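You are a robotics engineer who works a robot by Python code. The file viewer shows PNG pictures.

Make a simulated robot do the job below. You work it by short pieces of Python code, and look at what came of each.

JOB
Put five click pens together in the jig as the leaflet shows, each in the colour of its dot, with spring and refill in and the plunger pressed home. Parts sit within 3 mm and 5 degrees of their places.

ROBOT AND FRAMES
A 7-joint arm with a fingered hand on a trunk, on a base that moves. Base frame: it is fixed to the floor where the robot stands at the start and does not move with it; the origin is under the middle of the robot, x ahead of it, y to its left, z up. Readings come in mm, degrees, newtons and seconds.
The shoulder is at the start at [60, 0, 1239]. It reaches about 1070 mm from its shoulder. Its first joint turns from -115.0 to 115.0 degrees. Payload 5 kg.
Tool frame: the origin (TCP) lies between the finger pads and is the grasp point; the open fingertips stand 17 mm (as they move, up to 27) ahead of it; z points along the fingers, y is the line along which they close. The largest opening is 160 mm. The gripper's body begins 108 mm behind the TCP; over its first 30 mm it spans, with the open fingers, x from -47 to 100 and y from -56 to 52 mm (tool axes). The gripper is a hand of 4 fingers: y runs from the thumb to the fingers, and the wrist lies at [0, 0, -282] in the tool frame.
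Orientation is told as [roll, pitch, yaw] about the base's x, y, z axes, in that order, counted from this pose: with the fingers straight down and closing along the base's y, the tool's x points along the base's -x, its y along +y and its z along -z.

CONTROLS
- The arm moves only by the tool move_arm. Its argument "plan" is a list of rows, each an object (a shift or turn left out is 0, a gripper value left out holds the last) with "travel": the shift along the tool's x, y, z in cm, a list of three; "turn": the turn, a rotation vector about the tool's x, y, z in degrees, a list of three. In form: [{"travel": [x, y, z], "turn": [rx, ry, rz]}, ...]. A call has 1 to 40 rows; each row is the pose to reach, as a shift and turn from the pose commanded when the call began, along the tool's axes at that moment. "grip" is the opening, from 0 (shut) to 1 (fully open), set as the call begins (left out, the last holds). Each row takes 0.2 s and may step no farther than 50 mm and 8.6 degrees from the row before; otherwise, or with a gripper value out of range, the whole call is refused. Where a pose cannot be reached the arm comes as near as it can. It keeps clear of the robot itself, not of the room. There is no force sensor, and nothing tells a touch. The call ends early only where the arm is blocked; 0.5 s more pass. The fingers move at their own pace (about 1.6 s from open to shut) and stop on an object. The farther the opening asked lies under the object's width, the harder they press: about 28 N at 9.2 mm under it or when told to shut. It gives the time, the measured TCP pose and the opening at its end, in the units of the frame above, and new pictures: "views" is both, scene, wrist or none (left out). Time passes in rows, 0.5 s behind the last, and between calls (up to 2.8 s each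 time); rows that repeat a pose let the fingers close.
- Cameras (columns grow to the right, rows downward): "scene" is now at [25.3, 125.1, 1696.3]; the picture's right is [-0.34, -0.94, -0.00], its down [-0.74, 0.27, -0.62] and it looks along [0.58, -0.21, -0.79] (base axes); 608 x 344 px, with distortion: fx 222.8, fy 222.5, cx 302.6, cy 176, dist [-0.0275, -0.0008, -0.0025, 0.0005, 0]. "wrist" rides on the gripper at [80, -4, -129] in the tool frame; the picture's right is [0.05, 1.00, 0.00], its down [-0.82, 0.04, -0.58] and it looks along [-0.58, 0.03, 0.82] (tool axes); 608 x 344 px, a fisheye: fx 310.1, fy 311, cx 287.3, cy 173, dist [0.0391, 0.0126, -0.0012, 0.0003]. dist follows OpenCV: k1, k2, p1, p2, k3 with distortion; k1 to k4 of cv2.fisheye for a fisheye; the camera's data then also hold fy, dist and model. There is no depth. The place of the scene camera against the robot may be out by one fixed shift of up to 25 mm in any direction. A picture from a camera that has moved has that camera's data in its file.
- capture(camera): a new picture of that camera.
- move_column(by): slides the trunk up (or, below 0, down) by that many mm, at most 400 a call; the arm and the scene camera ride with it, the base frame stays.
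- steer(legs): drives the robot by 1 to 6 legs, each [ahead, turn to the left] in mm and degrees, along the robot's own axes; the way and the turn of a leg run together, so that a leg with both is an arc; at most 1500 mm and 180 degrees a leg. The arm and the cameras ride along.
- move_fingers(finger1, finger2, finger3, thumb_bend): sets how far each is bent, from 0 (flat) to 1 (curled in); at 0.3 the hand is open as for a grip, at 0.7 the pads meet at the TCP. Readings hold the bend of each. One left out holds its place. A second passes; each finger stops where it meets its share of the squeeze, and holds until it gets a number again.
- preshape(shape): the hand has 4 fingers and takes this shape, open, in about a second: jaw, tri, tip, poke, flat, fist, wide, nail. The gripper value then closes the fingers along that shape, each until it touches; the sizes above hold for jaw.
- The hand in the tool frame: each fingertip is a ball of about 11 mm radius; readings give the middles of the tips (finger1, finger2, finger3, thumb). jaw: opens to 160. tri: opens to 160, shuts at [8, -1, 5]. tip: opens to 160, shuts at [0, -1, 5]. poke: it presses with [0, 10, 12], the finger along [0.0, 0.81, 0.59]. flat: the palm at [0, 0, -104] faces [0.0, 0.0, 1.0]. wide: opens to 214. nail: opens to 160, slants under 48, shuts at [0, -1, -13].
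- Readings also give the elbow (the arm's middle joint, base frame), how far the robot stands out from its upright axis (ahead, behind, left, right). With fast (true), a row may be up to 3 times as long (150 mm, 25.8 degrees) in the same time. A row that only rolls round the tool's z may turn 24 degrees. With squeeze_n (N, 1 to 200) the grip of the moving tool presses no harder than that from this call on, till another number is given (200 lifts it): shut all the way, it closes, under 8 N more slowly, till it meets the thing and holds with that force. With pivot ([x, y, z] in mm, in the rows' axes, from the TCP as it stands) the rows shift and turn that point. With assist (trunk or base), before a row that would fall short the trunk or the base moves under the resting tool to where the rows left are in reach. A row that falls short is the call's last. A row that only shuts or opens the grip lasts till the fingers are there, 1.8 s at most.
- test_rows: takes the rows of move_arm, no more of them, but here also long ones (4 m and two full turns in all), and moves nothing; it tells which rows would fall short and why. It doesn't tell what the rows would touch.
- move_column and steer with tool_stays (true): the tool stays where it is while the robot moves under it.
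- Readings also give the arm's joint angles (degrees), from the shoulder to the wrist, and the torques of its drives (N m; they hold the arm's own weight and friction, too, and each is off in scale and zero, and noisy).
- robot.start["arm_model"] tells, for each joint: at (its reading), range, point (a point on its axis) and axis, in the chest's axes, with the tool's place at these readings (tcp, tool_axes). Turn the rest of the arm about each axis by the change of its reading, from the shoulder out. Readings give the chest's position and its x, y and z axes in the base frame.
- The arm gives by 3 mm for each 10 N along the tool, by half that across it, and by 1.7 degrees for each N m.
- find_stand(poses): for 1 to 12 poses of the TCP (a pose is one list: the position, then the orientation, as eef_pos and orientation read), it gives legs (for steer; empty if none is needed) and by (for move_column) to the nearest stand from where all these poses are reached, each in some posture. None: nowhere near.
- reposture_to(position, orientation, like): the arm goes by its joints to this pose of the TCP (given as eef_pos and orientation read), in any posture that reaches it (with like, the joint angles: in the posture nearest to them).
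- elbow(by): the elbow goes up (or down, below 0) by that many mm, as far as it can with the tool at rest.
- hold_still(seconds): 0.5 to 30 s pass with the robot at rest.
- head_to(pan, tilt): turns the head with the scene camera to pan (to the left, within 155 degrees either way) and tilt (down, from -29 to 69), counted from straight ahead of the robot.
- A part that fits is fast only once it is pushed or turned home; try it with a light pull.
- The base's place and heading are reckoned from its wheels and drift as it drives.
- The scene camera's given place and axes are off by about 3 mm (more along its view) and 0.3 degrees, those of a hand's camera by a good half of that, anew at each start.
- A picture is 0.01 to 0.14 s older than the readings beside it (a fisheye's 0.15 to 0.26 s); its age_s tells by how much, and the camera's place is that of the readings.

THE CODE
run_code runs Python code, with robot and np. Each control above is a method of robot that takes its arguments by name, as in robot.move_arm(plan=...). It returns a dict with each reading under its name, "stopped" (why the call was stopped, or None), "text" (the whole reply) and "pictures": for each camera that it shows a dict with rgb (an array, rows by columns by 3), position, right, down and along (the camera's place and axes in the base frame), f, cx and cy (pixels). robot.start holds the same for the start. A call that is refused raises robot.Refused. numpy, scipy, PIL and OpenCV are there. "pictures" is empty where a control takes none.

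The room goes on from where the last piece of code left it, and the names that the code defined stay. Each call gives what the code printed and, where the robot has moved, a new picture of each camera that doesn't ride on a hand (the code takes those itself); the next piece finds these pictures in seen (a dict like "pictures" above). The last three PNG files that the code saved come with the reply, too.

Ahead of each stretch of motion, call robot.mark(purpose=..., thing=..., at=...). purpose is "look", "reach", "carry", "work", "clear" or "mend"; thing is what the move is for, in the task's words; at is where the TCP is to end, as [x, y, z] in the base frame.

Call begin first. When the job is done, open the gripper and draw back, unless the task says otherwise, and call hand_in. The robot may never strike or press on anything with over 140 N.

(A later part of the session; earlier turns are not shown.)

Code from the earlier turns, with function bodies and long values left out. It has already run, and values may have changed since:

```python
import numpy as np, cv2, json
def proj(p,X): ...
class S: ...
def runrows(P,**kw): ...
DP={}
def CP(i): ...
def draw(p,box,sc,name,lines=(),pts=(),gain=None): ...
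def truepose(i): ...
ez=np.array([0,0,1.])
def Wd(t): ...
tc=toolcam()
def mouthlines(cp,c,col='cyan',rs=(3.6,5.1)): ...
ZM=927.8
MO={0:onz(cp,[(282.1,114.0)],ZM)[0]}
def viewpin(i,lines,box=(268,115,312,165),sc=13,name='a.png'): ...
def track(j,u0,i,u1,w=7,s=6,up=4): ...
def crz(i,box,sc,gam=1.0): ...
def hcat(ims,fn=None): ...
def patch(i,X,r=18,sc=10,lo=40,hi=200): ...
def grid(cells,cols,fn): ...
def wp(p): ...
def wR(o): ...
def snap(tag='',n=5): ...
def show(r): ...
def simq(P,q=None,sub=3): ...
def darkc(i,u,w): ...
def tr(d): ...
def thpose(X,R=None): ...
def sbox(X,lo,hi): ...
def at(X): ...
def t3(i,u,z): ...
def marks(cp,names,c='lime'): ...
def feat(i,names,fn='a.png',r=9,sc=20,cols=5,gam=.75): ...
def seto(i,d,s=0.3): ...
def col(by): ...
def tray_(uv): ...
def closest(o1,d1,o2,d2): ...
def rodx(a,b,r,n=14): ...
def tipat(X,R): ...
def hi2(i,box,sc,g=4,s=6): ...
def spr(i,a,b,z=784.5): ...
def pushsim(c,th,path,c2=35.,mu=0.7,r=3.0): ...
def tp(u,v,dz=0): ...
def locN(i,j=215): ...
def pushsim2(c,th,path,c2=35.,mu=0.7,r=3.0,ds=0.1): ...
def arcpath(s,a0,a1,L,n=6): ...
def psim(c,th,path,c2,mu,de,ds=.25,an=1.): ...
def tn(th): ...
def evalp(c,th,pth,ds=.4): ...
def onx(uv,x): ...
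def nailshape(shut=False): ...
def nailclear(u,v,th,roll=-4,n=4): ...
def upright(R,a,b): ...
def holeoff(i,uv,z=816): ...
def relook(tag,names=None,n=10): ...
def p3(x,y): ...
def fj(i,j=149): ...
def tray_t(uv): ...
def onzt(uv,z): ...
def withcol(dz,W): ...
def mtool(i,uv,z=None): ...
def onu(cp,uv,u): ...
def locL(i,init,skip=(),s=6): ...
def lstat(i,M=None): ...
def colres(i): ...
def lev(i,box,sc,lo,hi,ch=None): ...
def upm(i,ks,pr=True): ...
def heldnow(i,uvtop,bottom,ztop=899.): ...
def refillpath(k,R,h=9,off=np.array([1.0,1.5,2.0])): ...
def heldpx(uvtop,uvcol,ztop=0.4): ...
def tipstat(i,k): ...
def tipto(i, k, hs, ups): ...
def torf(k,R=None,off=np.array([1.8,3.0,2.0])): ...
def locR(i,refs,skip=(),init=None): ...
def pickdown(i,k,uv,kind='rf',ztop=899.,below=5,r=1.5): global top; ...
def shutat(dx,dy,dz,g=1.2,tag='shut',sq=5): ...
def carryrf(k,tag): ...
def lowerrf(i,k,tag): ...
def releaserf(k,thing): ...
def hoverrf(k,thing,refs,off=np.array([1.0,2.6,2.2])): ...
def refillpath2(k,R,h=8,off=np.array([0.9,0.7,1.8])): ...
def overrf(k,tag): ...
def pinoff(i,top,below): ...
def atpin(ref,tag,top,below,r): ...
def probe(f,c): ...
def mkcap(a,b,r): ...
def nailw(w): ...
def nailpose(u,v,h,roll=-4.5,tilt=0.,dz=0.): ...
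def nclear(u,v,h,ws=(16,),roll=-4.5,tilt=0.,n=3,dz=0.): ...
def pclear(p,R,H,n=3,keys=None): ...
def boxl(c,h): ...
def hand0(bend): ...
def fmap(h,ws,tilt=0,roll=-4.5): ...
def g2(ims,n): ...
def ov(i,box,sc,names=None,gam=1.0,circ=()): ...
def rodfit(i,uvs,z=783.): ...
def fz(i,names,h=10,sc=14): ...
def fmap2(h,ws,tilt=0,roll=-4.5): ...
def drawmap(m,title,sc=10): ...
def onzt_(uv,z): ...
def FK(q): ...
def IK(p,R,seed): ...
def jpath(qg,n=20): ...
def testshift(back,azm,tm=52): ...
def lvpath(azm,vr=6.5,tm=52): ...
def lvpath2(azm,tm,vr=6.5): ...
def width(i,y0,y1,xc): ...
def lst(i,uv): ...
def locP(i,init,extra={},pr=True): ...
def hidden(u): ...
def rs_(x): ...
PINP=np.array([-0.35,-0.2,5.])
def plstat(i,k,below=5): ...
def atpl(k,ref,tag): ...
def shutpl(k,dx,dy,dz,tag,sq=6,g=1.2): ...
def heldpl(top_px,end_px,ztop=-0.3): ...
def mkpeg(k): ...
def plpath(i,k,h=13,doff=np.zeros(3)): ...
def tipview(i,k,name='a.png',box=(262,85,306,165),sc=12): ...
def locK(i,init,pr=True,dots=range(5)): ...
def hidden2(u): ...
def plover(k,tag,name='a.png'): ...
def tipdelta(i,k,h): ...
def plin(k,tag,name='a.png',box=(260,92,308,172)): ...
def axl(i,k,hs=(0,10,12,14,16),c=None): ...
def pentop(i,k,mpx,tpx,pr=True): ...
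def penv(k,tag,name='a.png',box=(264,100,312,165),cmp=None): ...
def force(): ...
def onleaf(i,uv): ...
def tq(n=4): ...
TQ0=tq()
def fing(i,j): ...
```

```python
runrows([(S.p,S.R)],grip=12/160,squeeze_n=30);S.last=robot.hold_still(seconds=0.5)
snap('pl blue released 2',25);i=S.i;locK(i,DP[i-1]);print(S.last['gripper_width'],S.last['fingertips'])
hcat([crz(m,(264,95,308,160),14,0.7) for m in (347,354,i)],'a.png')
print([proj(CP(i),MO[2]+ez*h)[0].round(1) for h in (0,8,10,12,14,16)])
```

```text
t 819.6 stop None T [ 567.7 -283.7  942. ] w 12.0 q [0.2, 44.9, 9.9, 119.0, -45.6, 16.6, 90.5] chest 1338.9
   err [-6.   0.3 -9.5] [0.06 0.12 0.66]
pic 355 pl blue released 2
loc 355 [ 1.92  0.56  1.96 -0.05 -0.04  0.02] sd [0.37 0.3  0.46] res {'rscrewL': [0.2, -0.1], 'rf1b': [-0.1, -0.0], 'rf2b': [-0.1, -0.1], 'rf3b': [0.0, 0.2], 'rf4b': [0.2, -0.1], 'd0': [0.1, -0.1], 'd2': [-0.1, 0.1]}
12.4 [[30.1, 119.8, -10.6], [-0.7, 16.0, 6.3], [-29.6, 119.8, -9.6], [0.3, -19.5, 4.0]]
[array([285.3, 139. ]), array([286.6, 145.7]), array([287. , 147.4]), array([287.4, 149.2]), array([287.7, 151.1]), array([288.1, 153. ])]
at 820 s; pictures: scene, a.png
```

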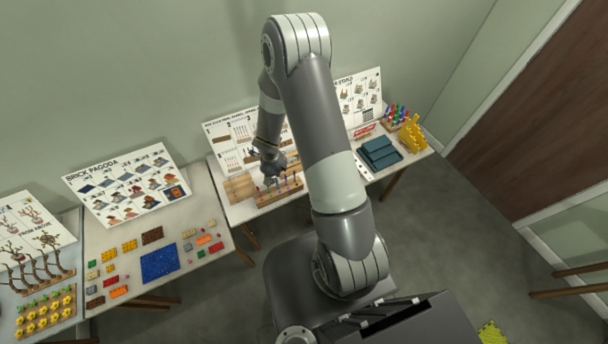

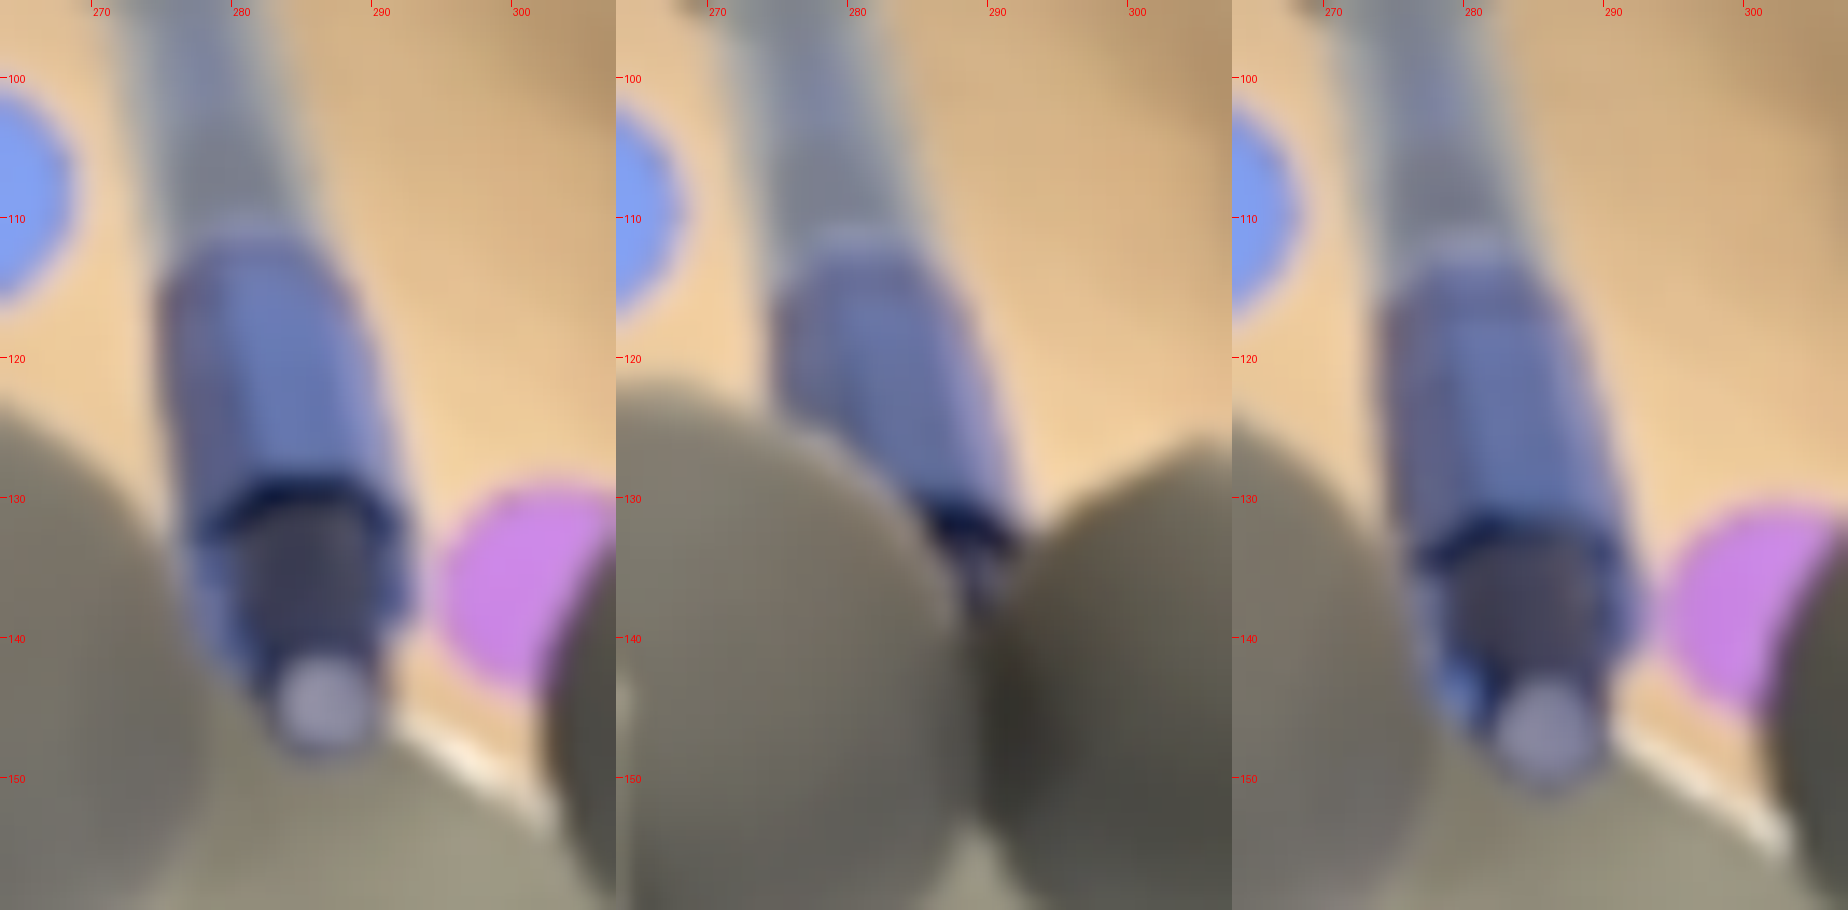

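```python
col(9)
runrows([(S.p,S.R)],grip=0.0,squeeze_n=28);TQ0=tq(3)
i=penv(2,'pl blue V',cmp=[355]);IV=i
```

```text
t 820.9 stop None T [ 568.3 -283.8  951.7] w 12.5 q [0.0, 44.8, 9.8, 119.0, -45.2, 16.6, 90.1] chest 1348.9
   err [-5.4  0.3 -8.8] [0.06 0.12 0.66]
t 822.0 stop None T [ 568.2 -283.8  952.2] w 0.1 q [0.1, 44.8, 9.8, 119.0, -45.2, 16.6, 90.1] chest 1348.8
   err [-5.5  0.3 -8.3] [0.2  0.12 0.66]
torque [  0.25 -22.65   1.74  -5.74  -0.13  -0.17   0.14] sd [0.44 0.2  0.27 0.06 0.02 0.02 0.04]
pic 356 pl blue V
pinch over mouth 21.4 n 7 w 0.1 [0.8, 4.8, 6.2] [-0.2, -11.3, 4.0] [-0.37, -22.93, 2.12, -5.71, -0.11, -0.19, 0.15] mouth px [283.7 132.1]
at 824 s; pictures: scene, a.png
```

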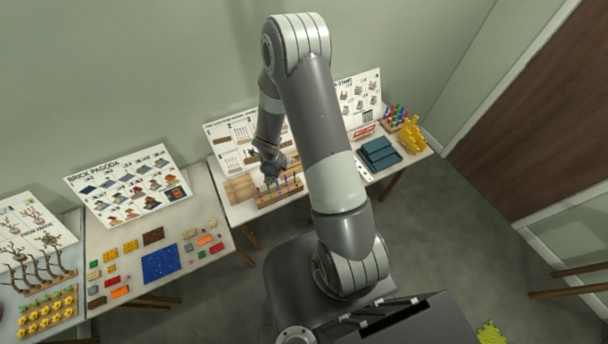

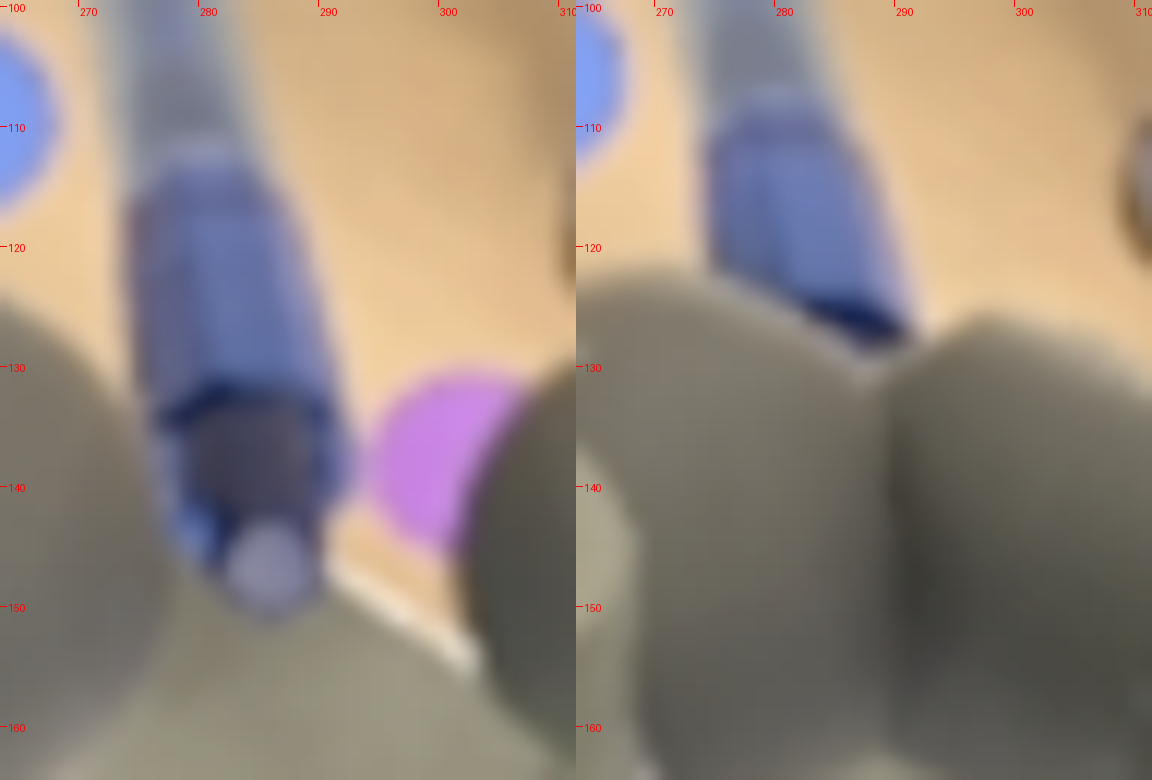

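```python
for s in (-7,-4):
    col(s);t_=tq(3)
    i=penv(2,'pl blue V press',name='a%d.png'%(S.i%2),cmp=[IV],box=(264,92,312,165));print('dTQ',(t_-TQ0).round(2),'F~',round((t_-TQ0)[1]/0.47,1),'fingers',fing(i,IV))
    if (t_-TQ0)[1]/0.47>12: break
```

```text
t 824.4 stop None T [ 567.3 -283.9  945.8] w 0.1 q [0.3, 44.7, 10.0, 119.0, -45.5, 16.8, 90.3] chest 1341.2
   err [-6.3  0.1 -7.7] [0.2  0.12 0.66]
torque [  0.53 -21.45   1.26  -4.79  -0.13  -0.15   0.11] sd [0.23 0.7  0.37 0.45 0.07 0.13 0.07]
pic 357 pl blue V press
pinch over mouth 15.0 n 7 w 0.1 [0.5, 6.0, 5.9] [-0.2, -11.3, 4.0] [0.21, -21.14, 1.11, -5.14, -0.21, -0.34, 0.18] mouth px [285.1 136.9]
dTQ [ 0.29  1.19 -0.48  0.95  0.    0.02 -0.03] F~ 2.5 fingers [[-1.38, -0.12], [0.25, 0.0], [-0.75, -0.12], [0.12, 0.0]]
t 826.7 stop None T [ 567.9 -284.2  943.3] w 0.1 q [0.3, 44.6, 10.2, 119.1, -45.8, 16.8, 90.6] chest 1338.2
   err [-5.7 -0.1 -6.2] [0.06 0.12 0.66]
torque [  0.21 -19.93   1.54  -4.39  -0.11  -0.15   0.13] sd [0.39 0.13 0.51 0.15 0.05 0.06 0.08]
pic 358 pl blue V press
pinch over mouth 12.6 n 8 w 0.1 [0.8, 4.5, 4.3] [0.7, -10.7, 2.6] [0.36, -19.78, 0.87, -4.57, -0.13, -0.1, 0.24] mouth px [285.8 139.3]
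dTQ [-0.04  2.72 -0.2   1.35  0.02  0.02 -0.01] F~ 5.8 fingers [[-1.62, 0.0], [0.0, 0.25], [-1.5, 0.25], [0.5, 0.0]]
at 828 s; pictures: scene, a0.png, a1.png
```

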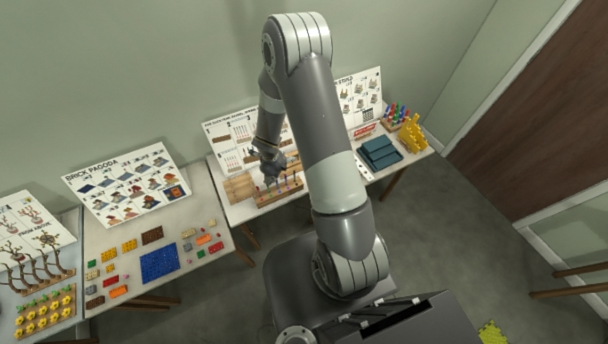

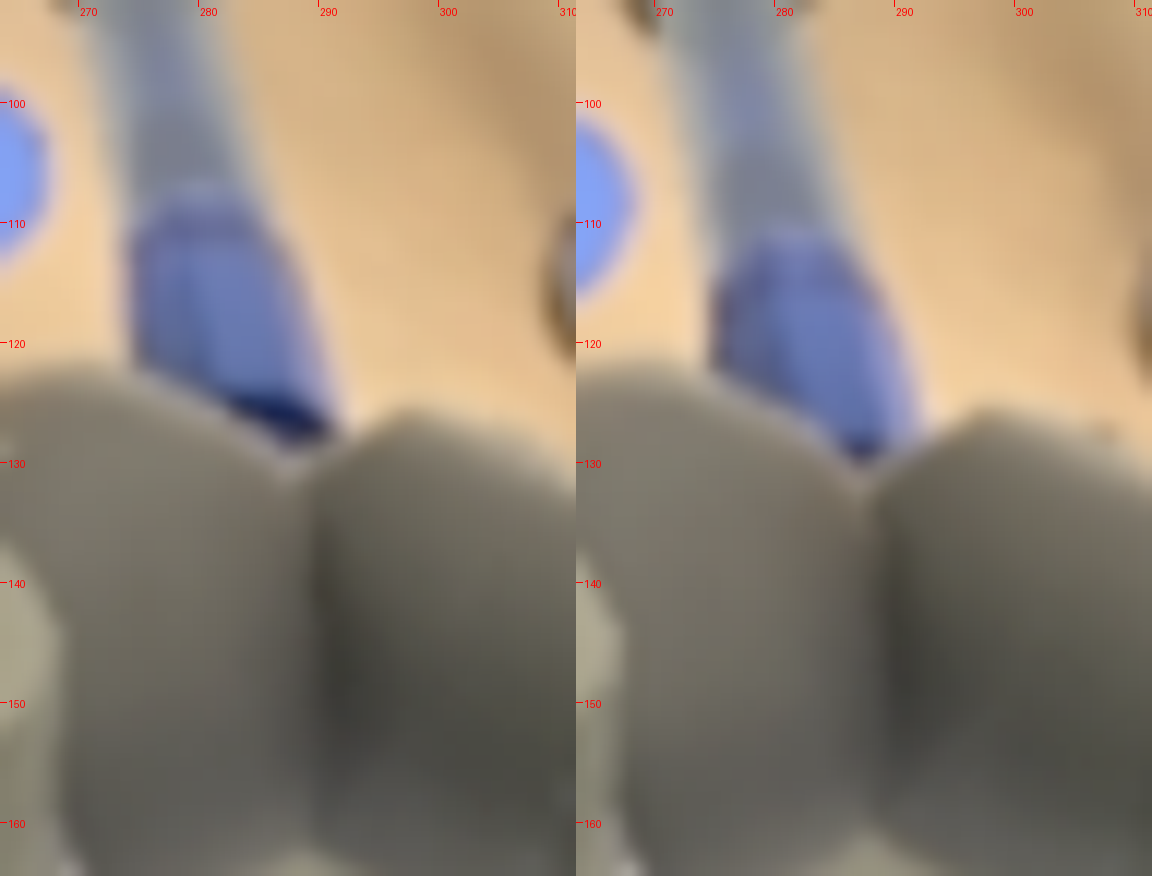

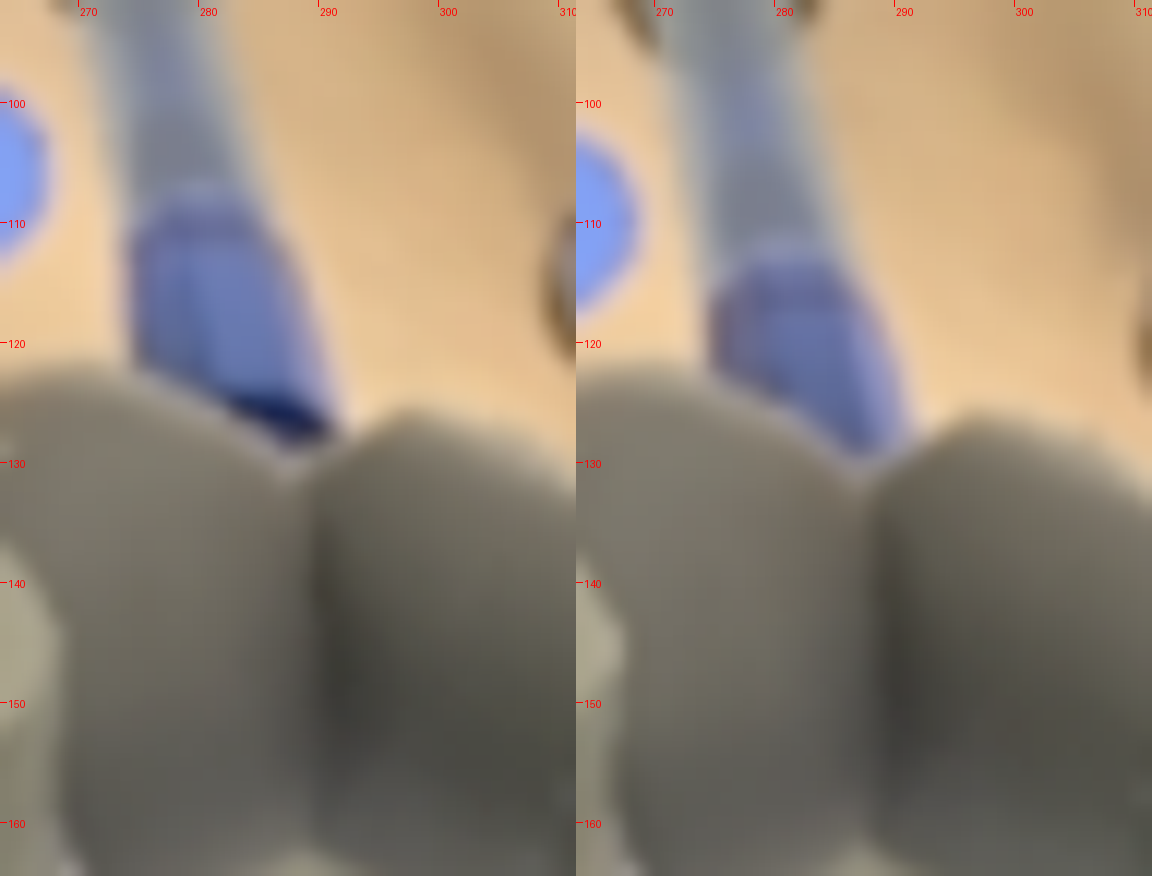

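```python
for s in (-4,-4):
    col(s);t_=tq(3)
    i=penv(2,'pl blue V press',name='a%d.png'%(S.i%2),cmp=[358],box=(264,92,312,165));print('dTQ',(t_-TQ0).round(2),'F~',round((t_-TQ0)[1]/0.47,1),'fingers',fing(i,IV))
    if (t_-TQ0)[1]/0.47>16: break
```

```text
t 829.0 stop None T [ 567.7 -283.5  942.4] w 0.1 q [0.4, 44.2, 10.1, 119.2, -45.2, 16.9, 89.8] chest 1333.7
   err [-6.   0.5 -3.1] [ 0.13 -0.09  0.65]
torque [  0.1  -16.22   0.9   -3.3   -0.01   0.04   0.12] sd [0.43 0.34 0.32 0.25 0.02 0.03 0.02]
pic 359 pl blue V press
pinch over mouth 12.2 n 7 w 0.1 [-0.2, 5.5, 5.6] [-0.2, -10.6, 3.4] [-0.46, -15.78, 0.78, -3.45, -0.02, 0.0, 0.12] mouth px [284.3 140. ]
dTQ [-0.15  6.43 -0.84  2.45  0.12  0.21 -0.02] F~ 13.7 fingers [[-0.38, -0.25], [0.12, 0.12], [0.12, -0.12], [0.25, 0.0]]
t 831.2 stop None T [ 567.5 -283.1  942.2] w 0.1 q [0.6, 43.6, 10.4, 119.5, -45.3, 17.1, 89.8] chest 1328.5
   err [-6.3  0.9  0.7] [ 0.2  -0.31  0.75]
torque [  0.75 -11.23   0.57  -1.51   0.03   0.09   0.12] sd [0.51 0.24 0.59 0.36 0.05 0.06 0.05]
pic 360 pl blue V press
pinch over mouth 11.7 n 7 w 0.1 [0.7, 5.1, 6.0] [-0.2, -10.6, 3.4] [0.56, -11.27, 0.84, -1.99, 0.02, 0.07, 0.09] mouth px [285.1 140.7]
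dTQ [ 0.51 11.42 -1.17  4.23  0.16  0.26 -0.01] F~ 24.3 fingers [[-0.12, -0.12], [0.25, 0.12], [0.38, 0.12], [0.5, 0.0]]
at 833 s; pictures: scene, a0.png, a1.png
```

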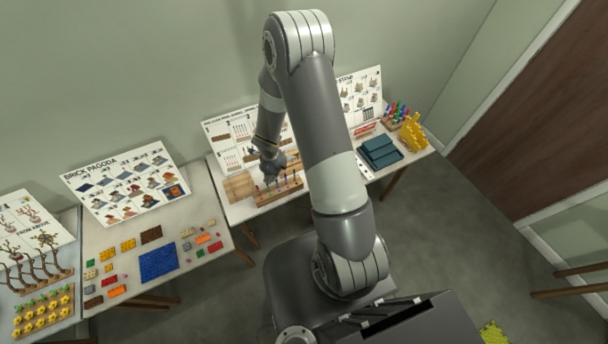

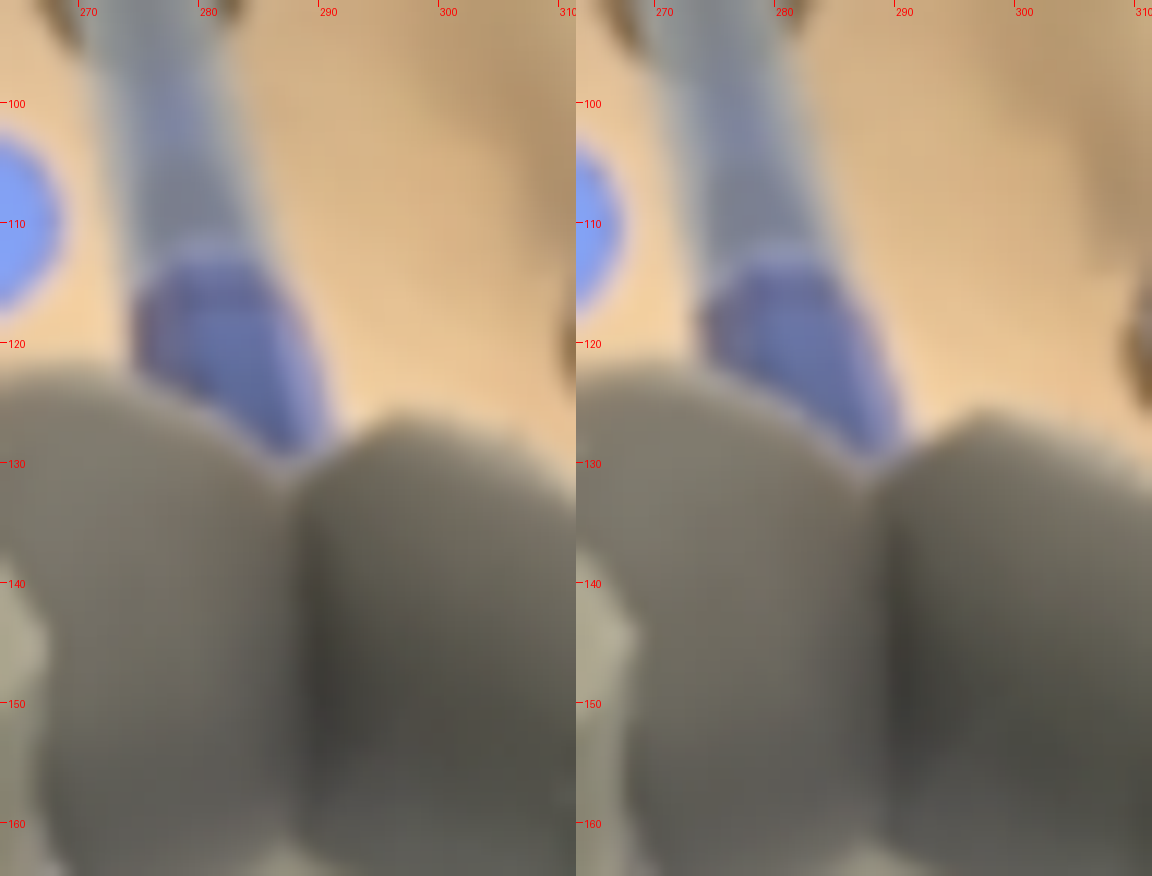

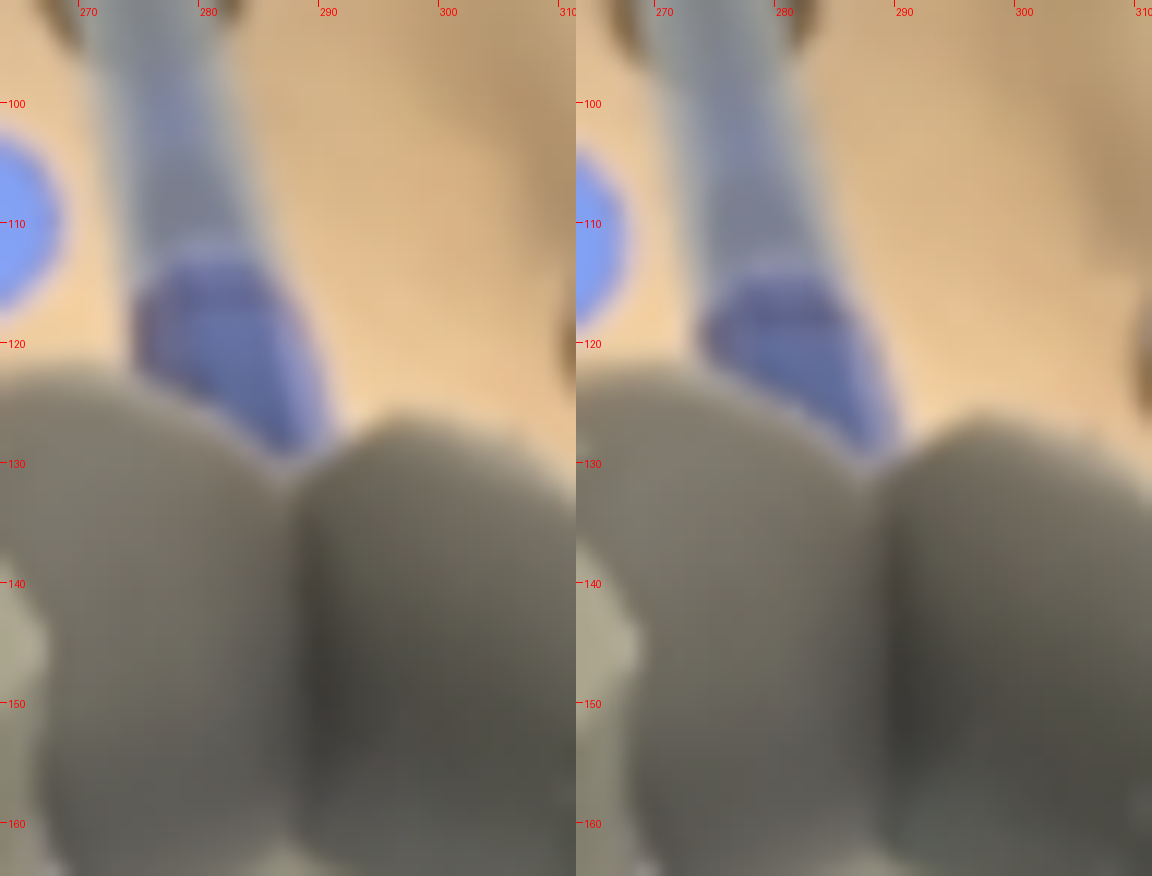

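```python
col(16)
runrows([(S.p,S.R)],grip=12/160,squeeze_n=30);S.last=robot.hold_still(seconds=0.5)
snap('pl blue pressed',25);i=S.i;locK(i,DP[i-1]);print(S.last['gripper_width'],S.last['fingertips'])
hcat([crz(m,(264,95,308,160),14,0.7) for m in (347,355,i)],'a.png')
print([proj(CP(i),MO[2]+ez*h)[0].round(1) for h in (0,8,10,12,14,16)]);pt,Rt=truepose(i);print((pt+Rt@PINP)[2]-ZM)
```

```text
t 833.7 stop None T [ 567.5 -282.2  949.5] w 0.1 q [0.2, 44.6, 9.9, 119.1, -45.2, 16.7, 90.1] chest 1343.5
   err [-6.4  1.8 -8. ] [-0.01  0.19  0.66]
t 834.6 stop None T [ 567.4 -282.3  949.4] w 10.9 q [0.1, 44.7, 9.9, 119.1, -45.2, 16.7, 90.1] chest 1343.6
   err [-6.5  1.7 -8.1] [-0.01  0.19  0.66]
pic 361 pl blue pressed
loc 361 [ 2.15  0.91  2.24 -0.02 -0.05  0.02] sd [0.39 0.32 0.48] res {'rscrewL': [0.1, -0.2], 'rf1b': [-0.2, -0.0], 'rf2b': [-0.1, 0.0], 'rf3b': [0.1, 0.2], 'rf4b': [0.1, -0.2], 'd0': [0.1, -0.1], 'd2': [-0.1, 0.1]}
11.3 [[29.5, 124.9, -14.4], [0.0, 16.0, 5.6], [-30.3, 125.7, -15.1], [-0.5, -18.7, 3.9]]
[array([284.7, 133.8]), array([286., 140.]), array([286.3, 141.7]), array([286.6, 143.4]), array([287. , 145.1]), array([287.4, 146.9])]
18.75742963859193
at 835 s; pictures: scene, a.png
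```

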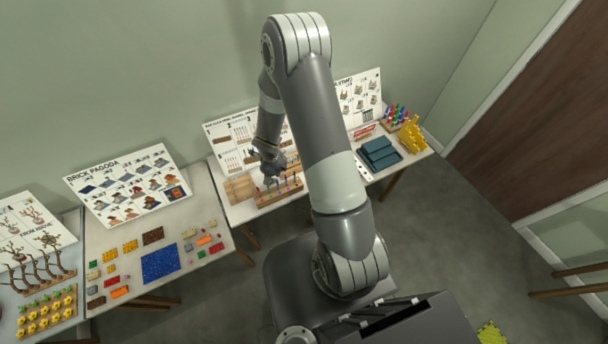

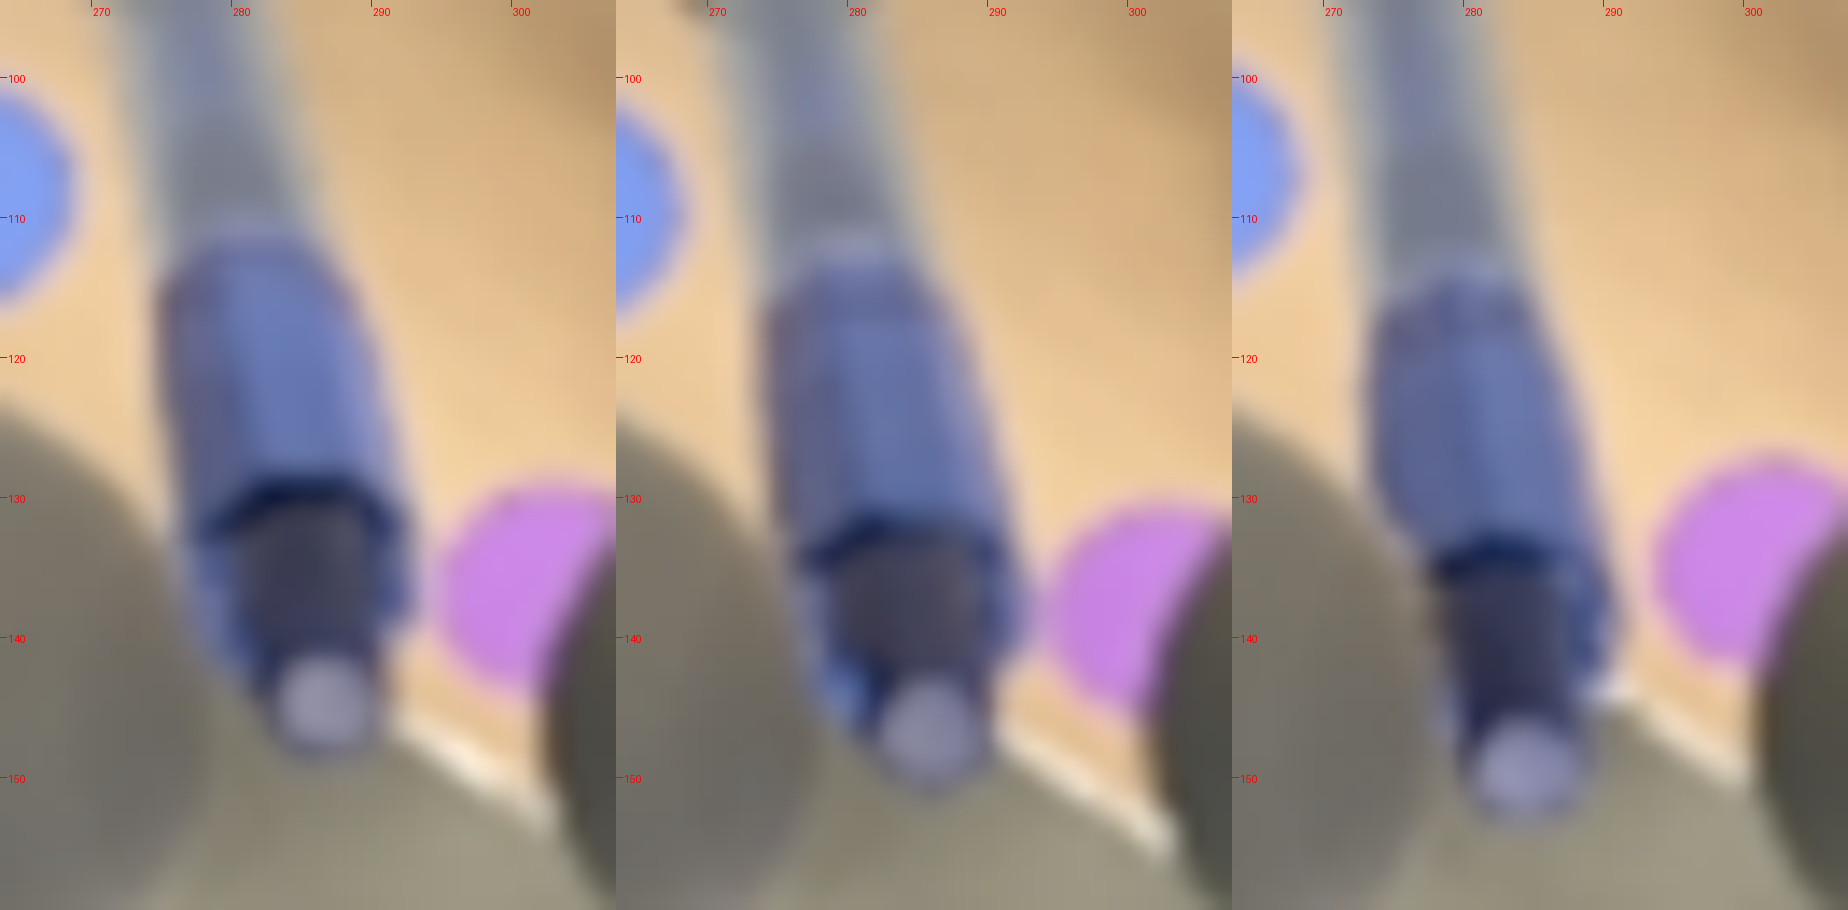

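```python
i=361
M,X,h=pentop(i,2,(282.8,139.8),(284.3,149.4))
a=draw(S.pics[i],(245,60,320,165),10,'a.png',lines=mouthlines(CP(i),M,rs=(4.6,))+mouthlines(CP(i),X,col='magenta',rs=(2.4,))+mouthlines(CP(i),Wd([568.3,-282.2,837]),col='red',rs=(6,)),gain=0.7)
hcat([crz(355,(245,60,320,165),10,0.7),a],'a.png')
crz(i,(0,0,608,344),3,0.9).save('b.png')
```

```text
mouth [ 564.1 -284.3  927.8] top over mouth 11.0 res [ 0.03 -0.  ] pinch over top 7.8 shift tool [-5.15 -1.97 -0.46]
at 835 s; pictures: a.png, b.png
```

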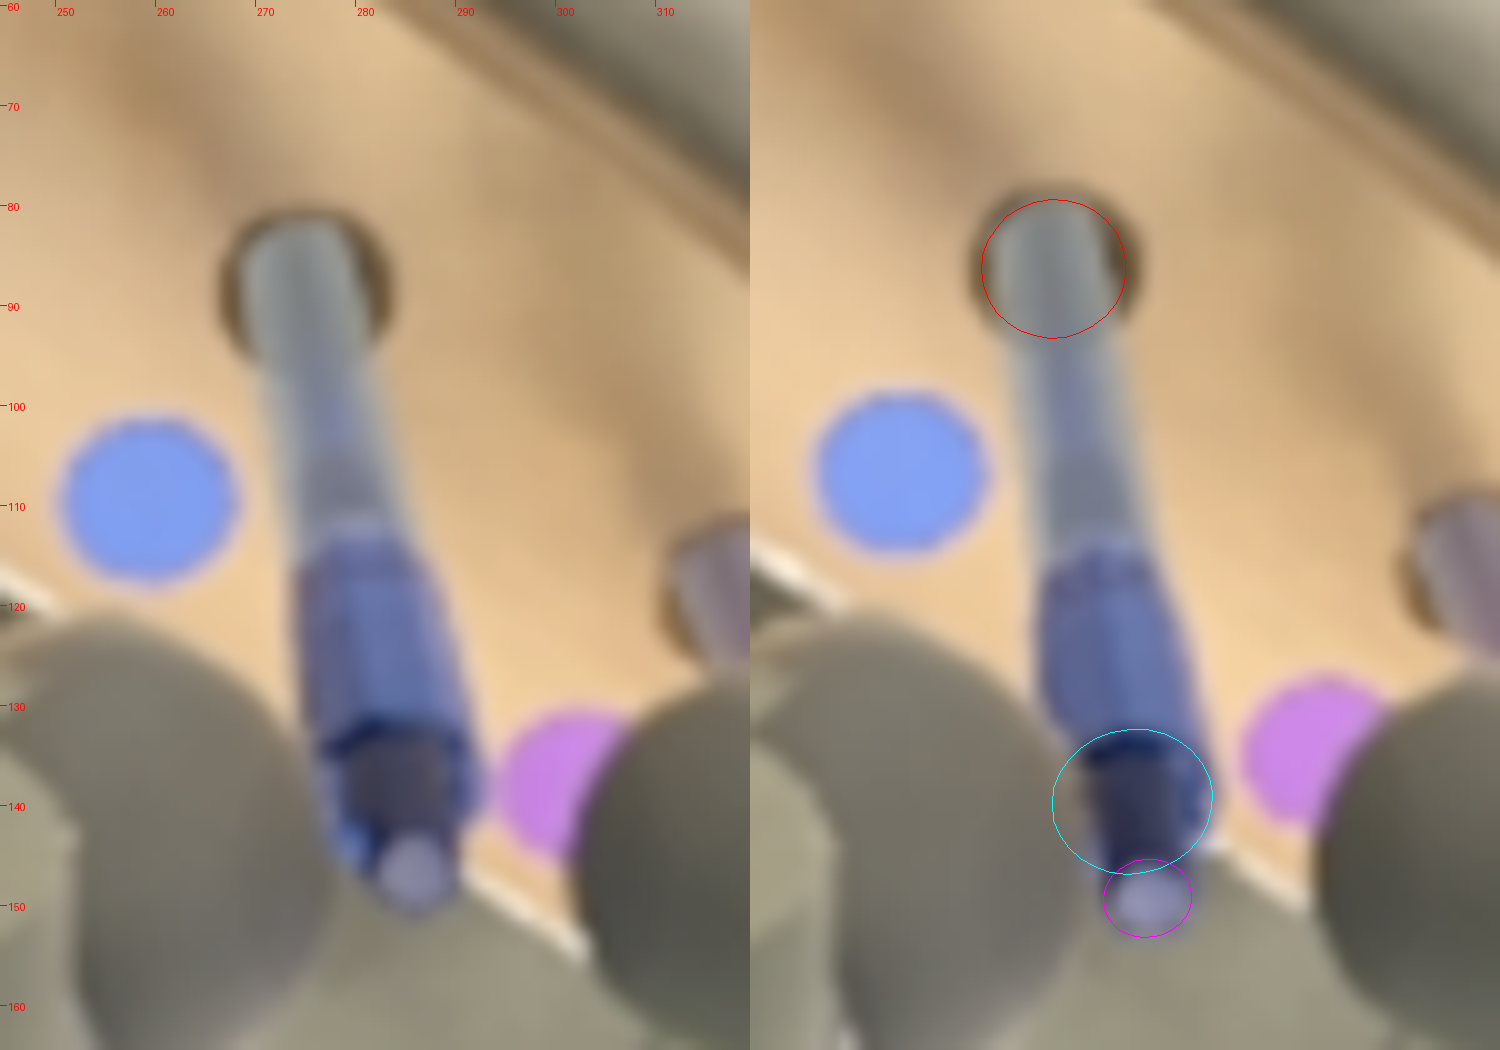

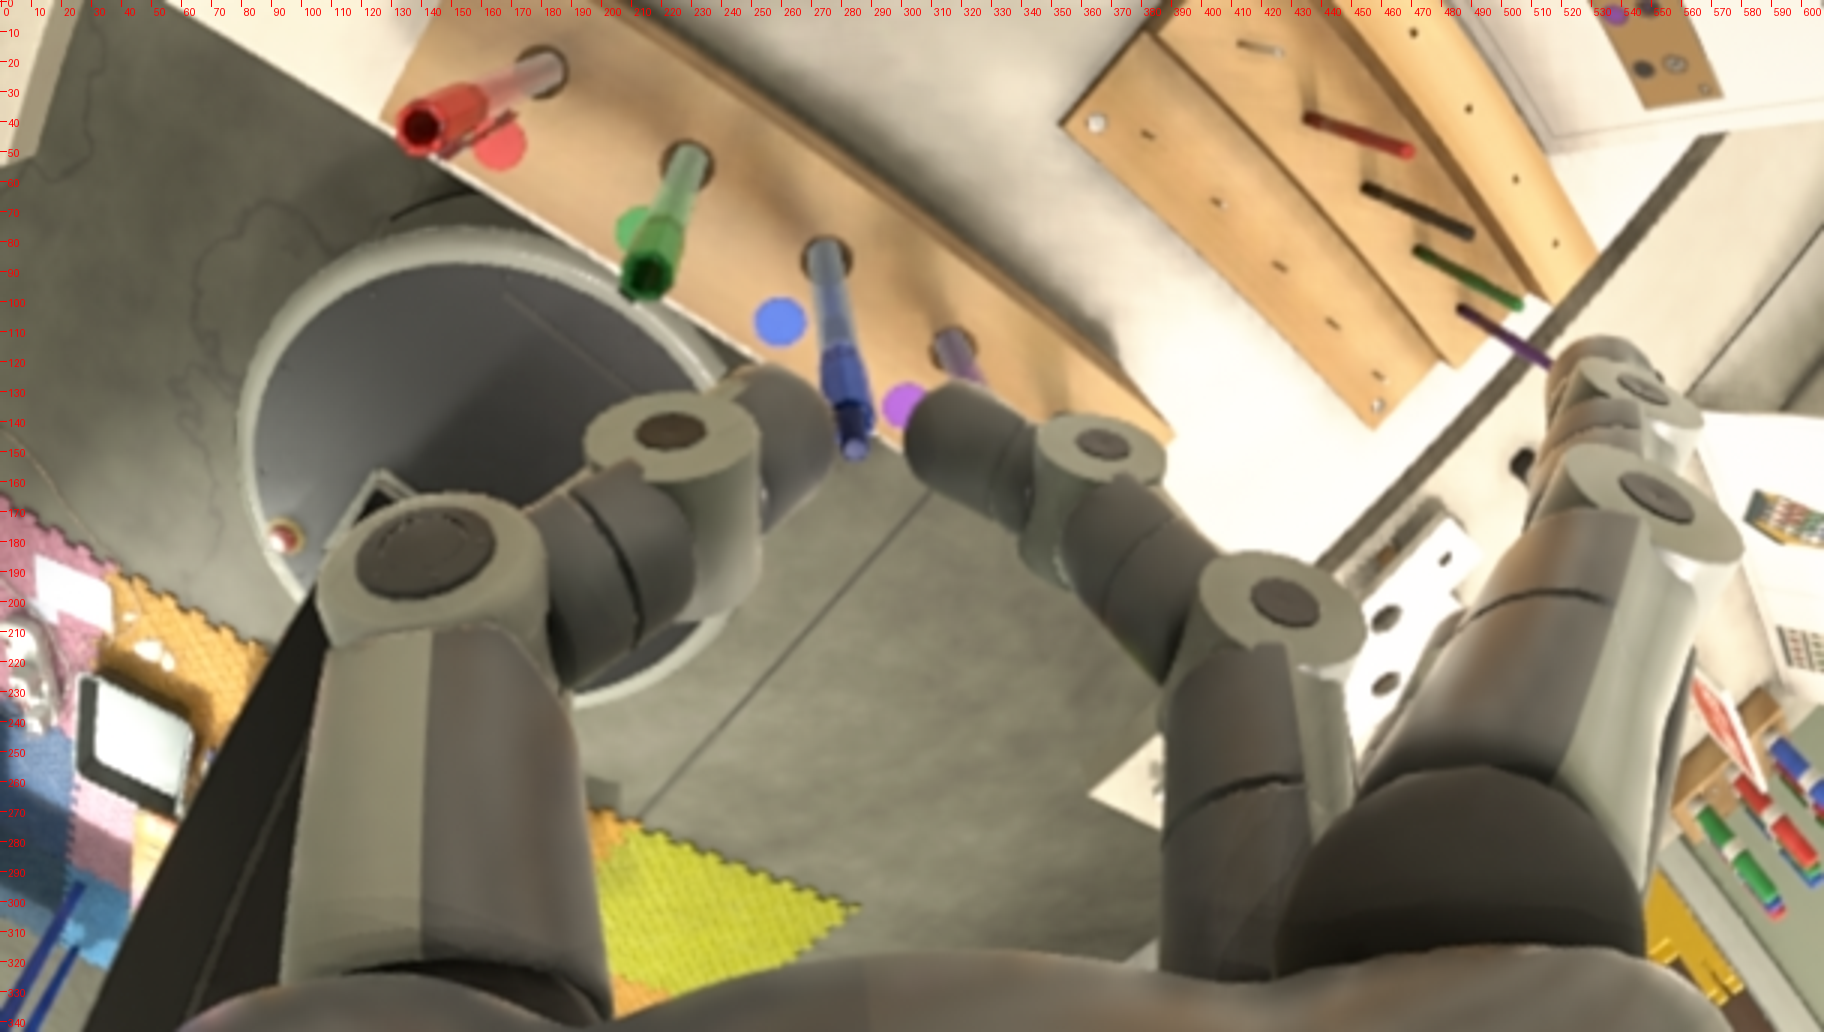

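```python
pt,Rt=truepose(361);d=X-1.0*ez-(pt+Rt@PINP);print(d)
robot.mark(purpose='work',thing='blue plunger',at=[float(x) for x in X])
runrows([(S.p+d*[.8,.8,.2],S.R),(S.p+d*[.95,.95,.7],S.R),(S.p+d*[.95,.95,1],S.R)]);S.last=robot.hold_still(seconds=0.5)
snap('at blue pen',25);i=S.i;locK(i,DP[i-1]);pt,Rt=truepose(i);d=X-(pt+Rt@PINP);print('pinch over top',-d[2],Rt.T@(d*[1,1,0]))
viewpin(i,mouthlines(CP(i),M,rs=(4.6,))+mouthlines(CP(i),X,col='magenta',rs=(2.4,))+[(proj(tc,PINP+np.array([[-3,0,0],[3,0,0]])),'yellow')],box=(268,105,312,165),sc=14)
```

```text
[-5.07 -2.22 -8.78]
t 836.1 stop None T [ 561.3 -285.9  939.3] w 11.3 q [-1.1, 45.5, 8.2, 119.7, -45.3, 14.5, 91.6] chest 1343.7
   err [-7.1 -0.9 -9.4] [-0.01  0.19  0.66]
pic 362 at blue pen
loc 362 [ 1.75  1.31  2.04 -0.04 -0.06  0.06] sd [0.36 0.3  0.49] res {'rscrewL': [0.3, 0.1], 'rf2b': [-0.2, -0.1], 'rf3b': [0.0, 0.1], 'rf4b': [0.2, -0.2], 'd0': [0.0, 0.0], 'd2': [-0.1, -0.0]}
pinch over top -1.5560556504019587 [0.58 0.22 0.05]
at 837 s; pictures: scene, a.png
```

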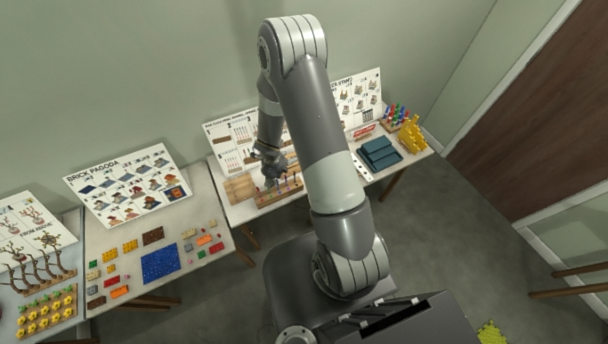

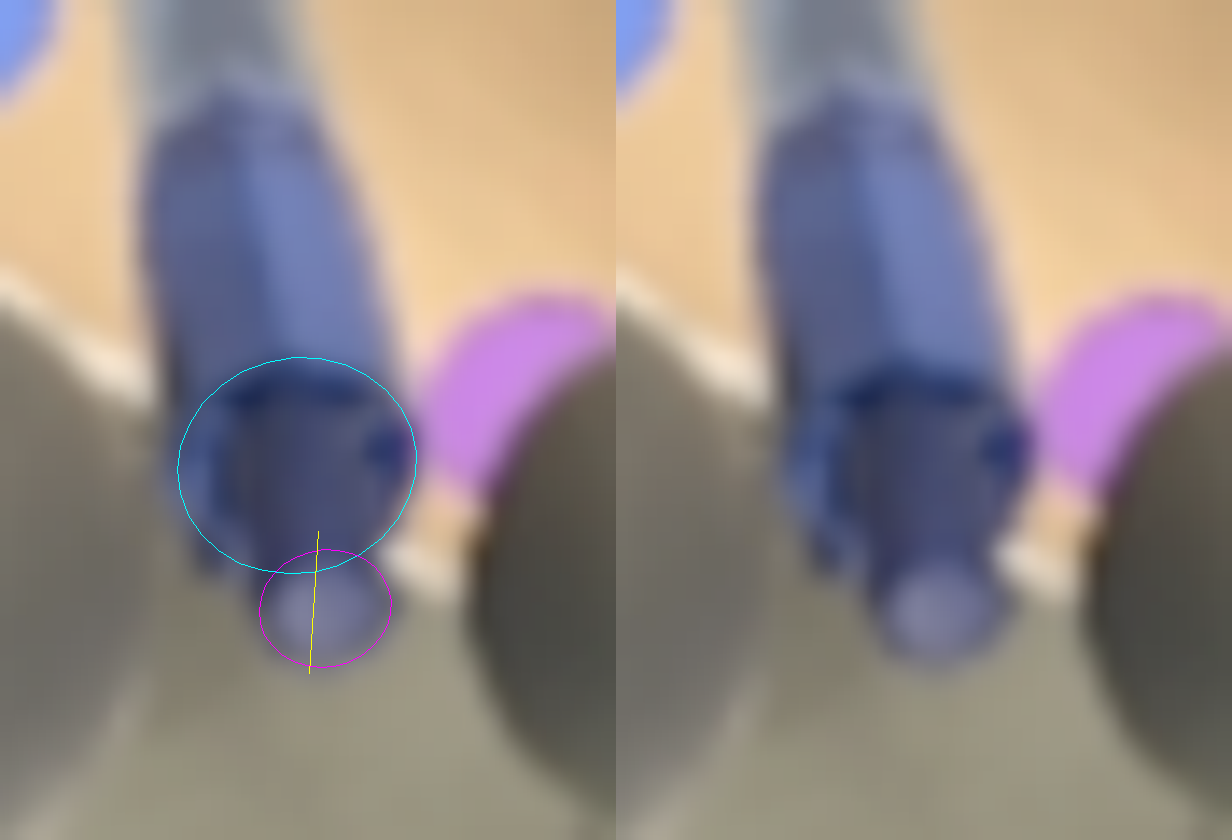

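```python
runrows([(S.p,S.R)],grip=1.2/160,squeeze_n=6);S.last=robot.hold_still(seconds=0.5)
i=penv(2,'blue pen pinched',name='b.png')
col(9);S.last=robot.hold_still(seconds=0.5)
i=penv(2,'blue pen pulled')
```

```text
t 837.9 stop None T [ 561.4 -285.9  939.2] w 3.5 q [-1.2, 45.5, 8.2, 119.7, -45.3, 14.5, 91.6] chest 1343.7
   err [-7.  -0.8 -9.5] [-0.01  0.19  0.66]
pic 363 blue pen pinched
pinch over mouth 9.3 n 8 w 3.5 [0.7, 10.8, 5.4] [-0.5, -12.5, 2.6] [0.8, -22.61, 1.64, -5.54, -0.03, -0.09, 0.17] mouth px [290.9 131.5]
t 839.2 stop None T [ 561.2 -284.9  948.3] w 3.5 q [-1.1, 45.7, 8.3, 119.6, -46.0, 14.5, 92.3] chest 1354.4
   err [-7.4  0.1 -9.4] [-0.01  0.19  0.66]
pic 364 blue pen pulled
pinch over mouth 18.3 n 7 w 3.5 [0.7, 10.8, 5.4] [-0.5, -12.5, 2.6] [0.47, -23.01, 1.42, -4.63, -0.11, -0.24, 0.04] mouth px [289.6 124.9]
at 840 s; pictures: scene, b.png, a.png
```

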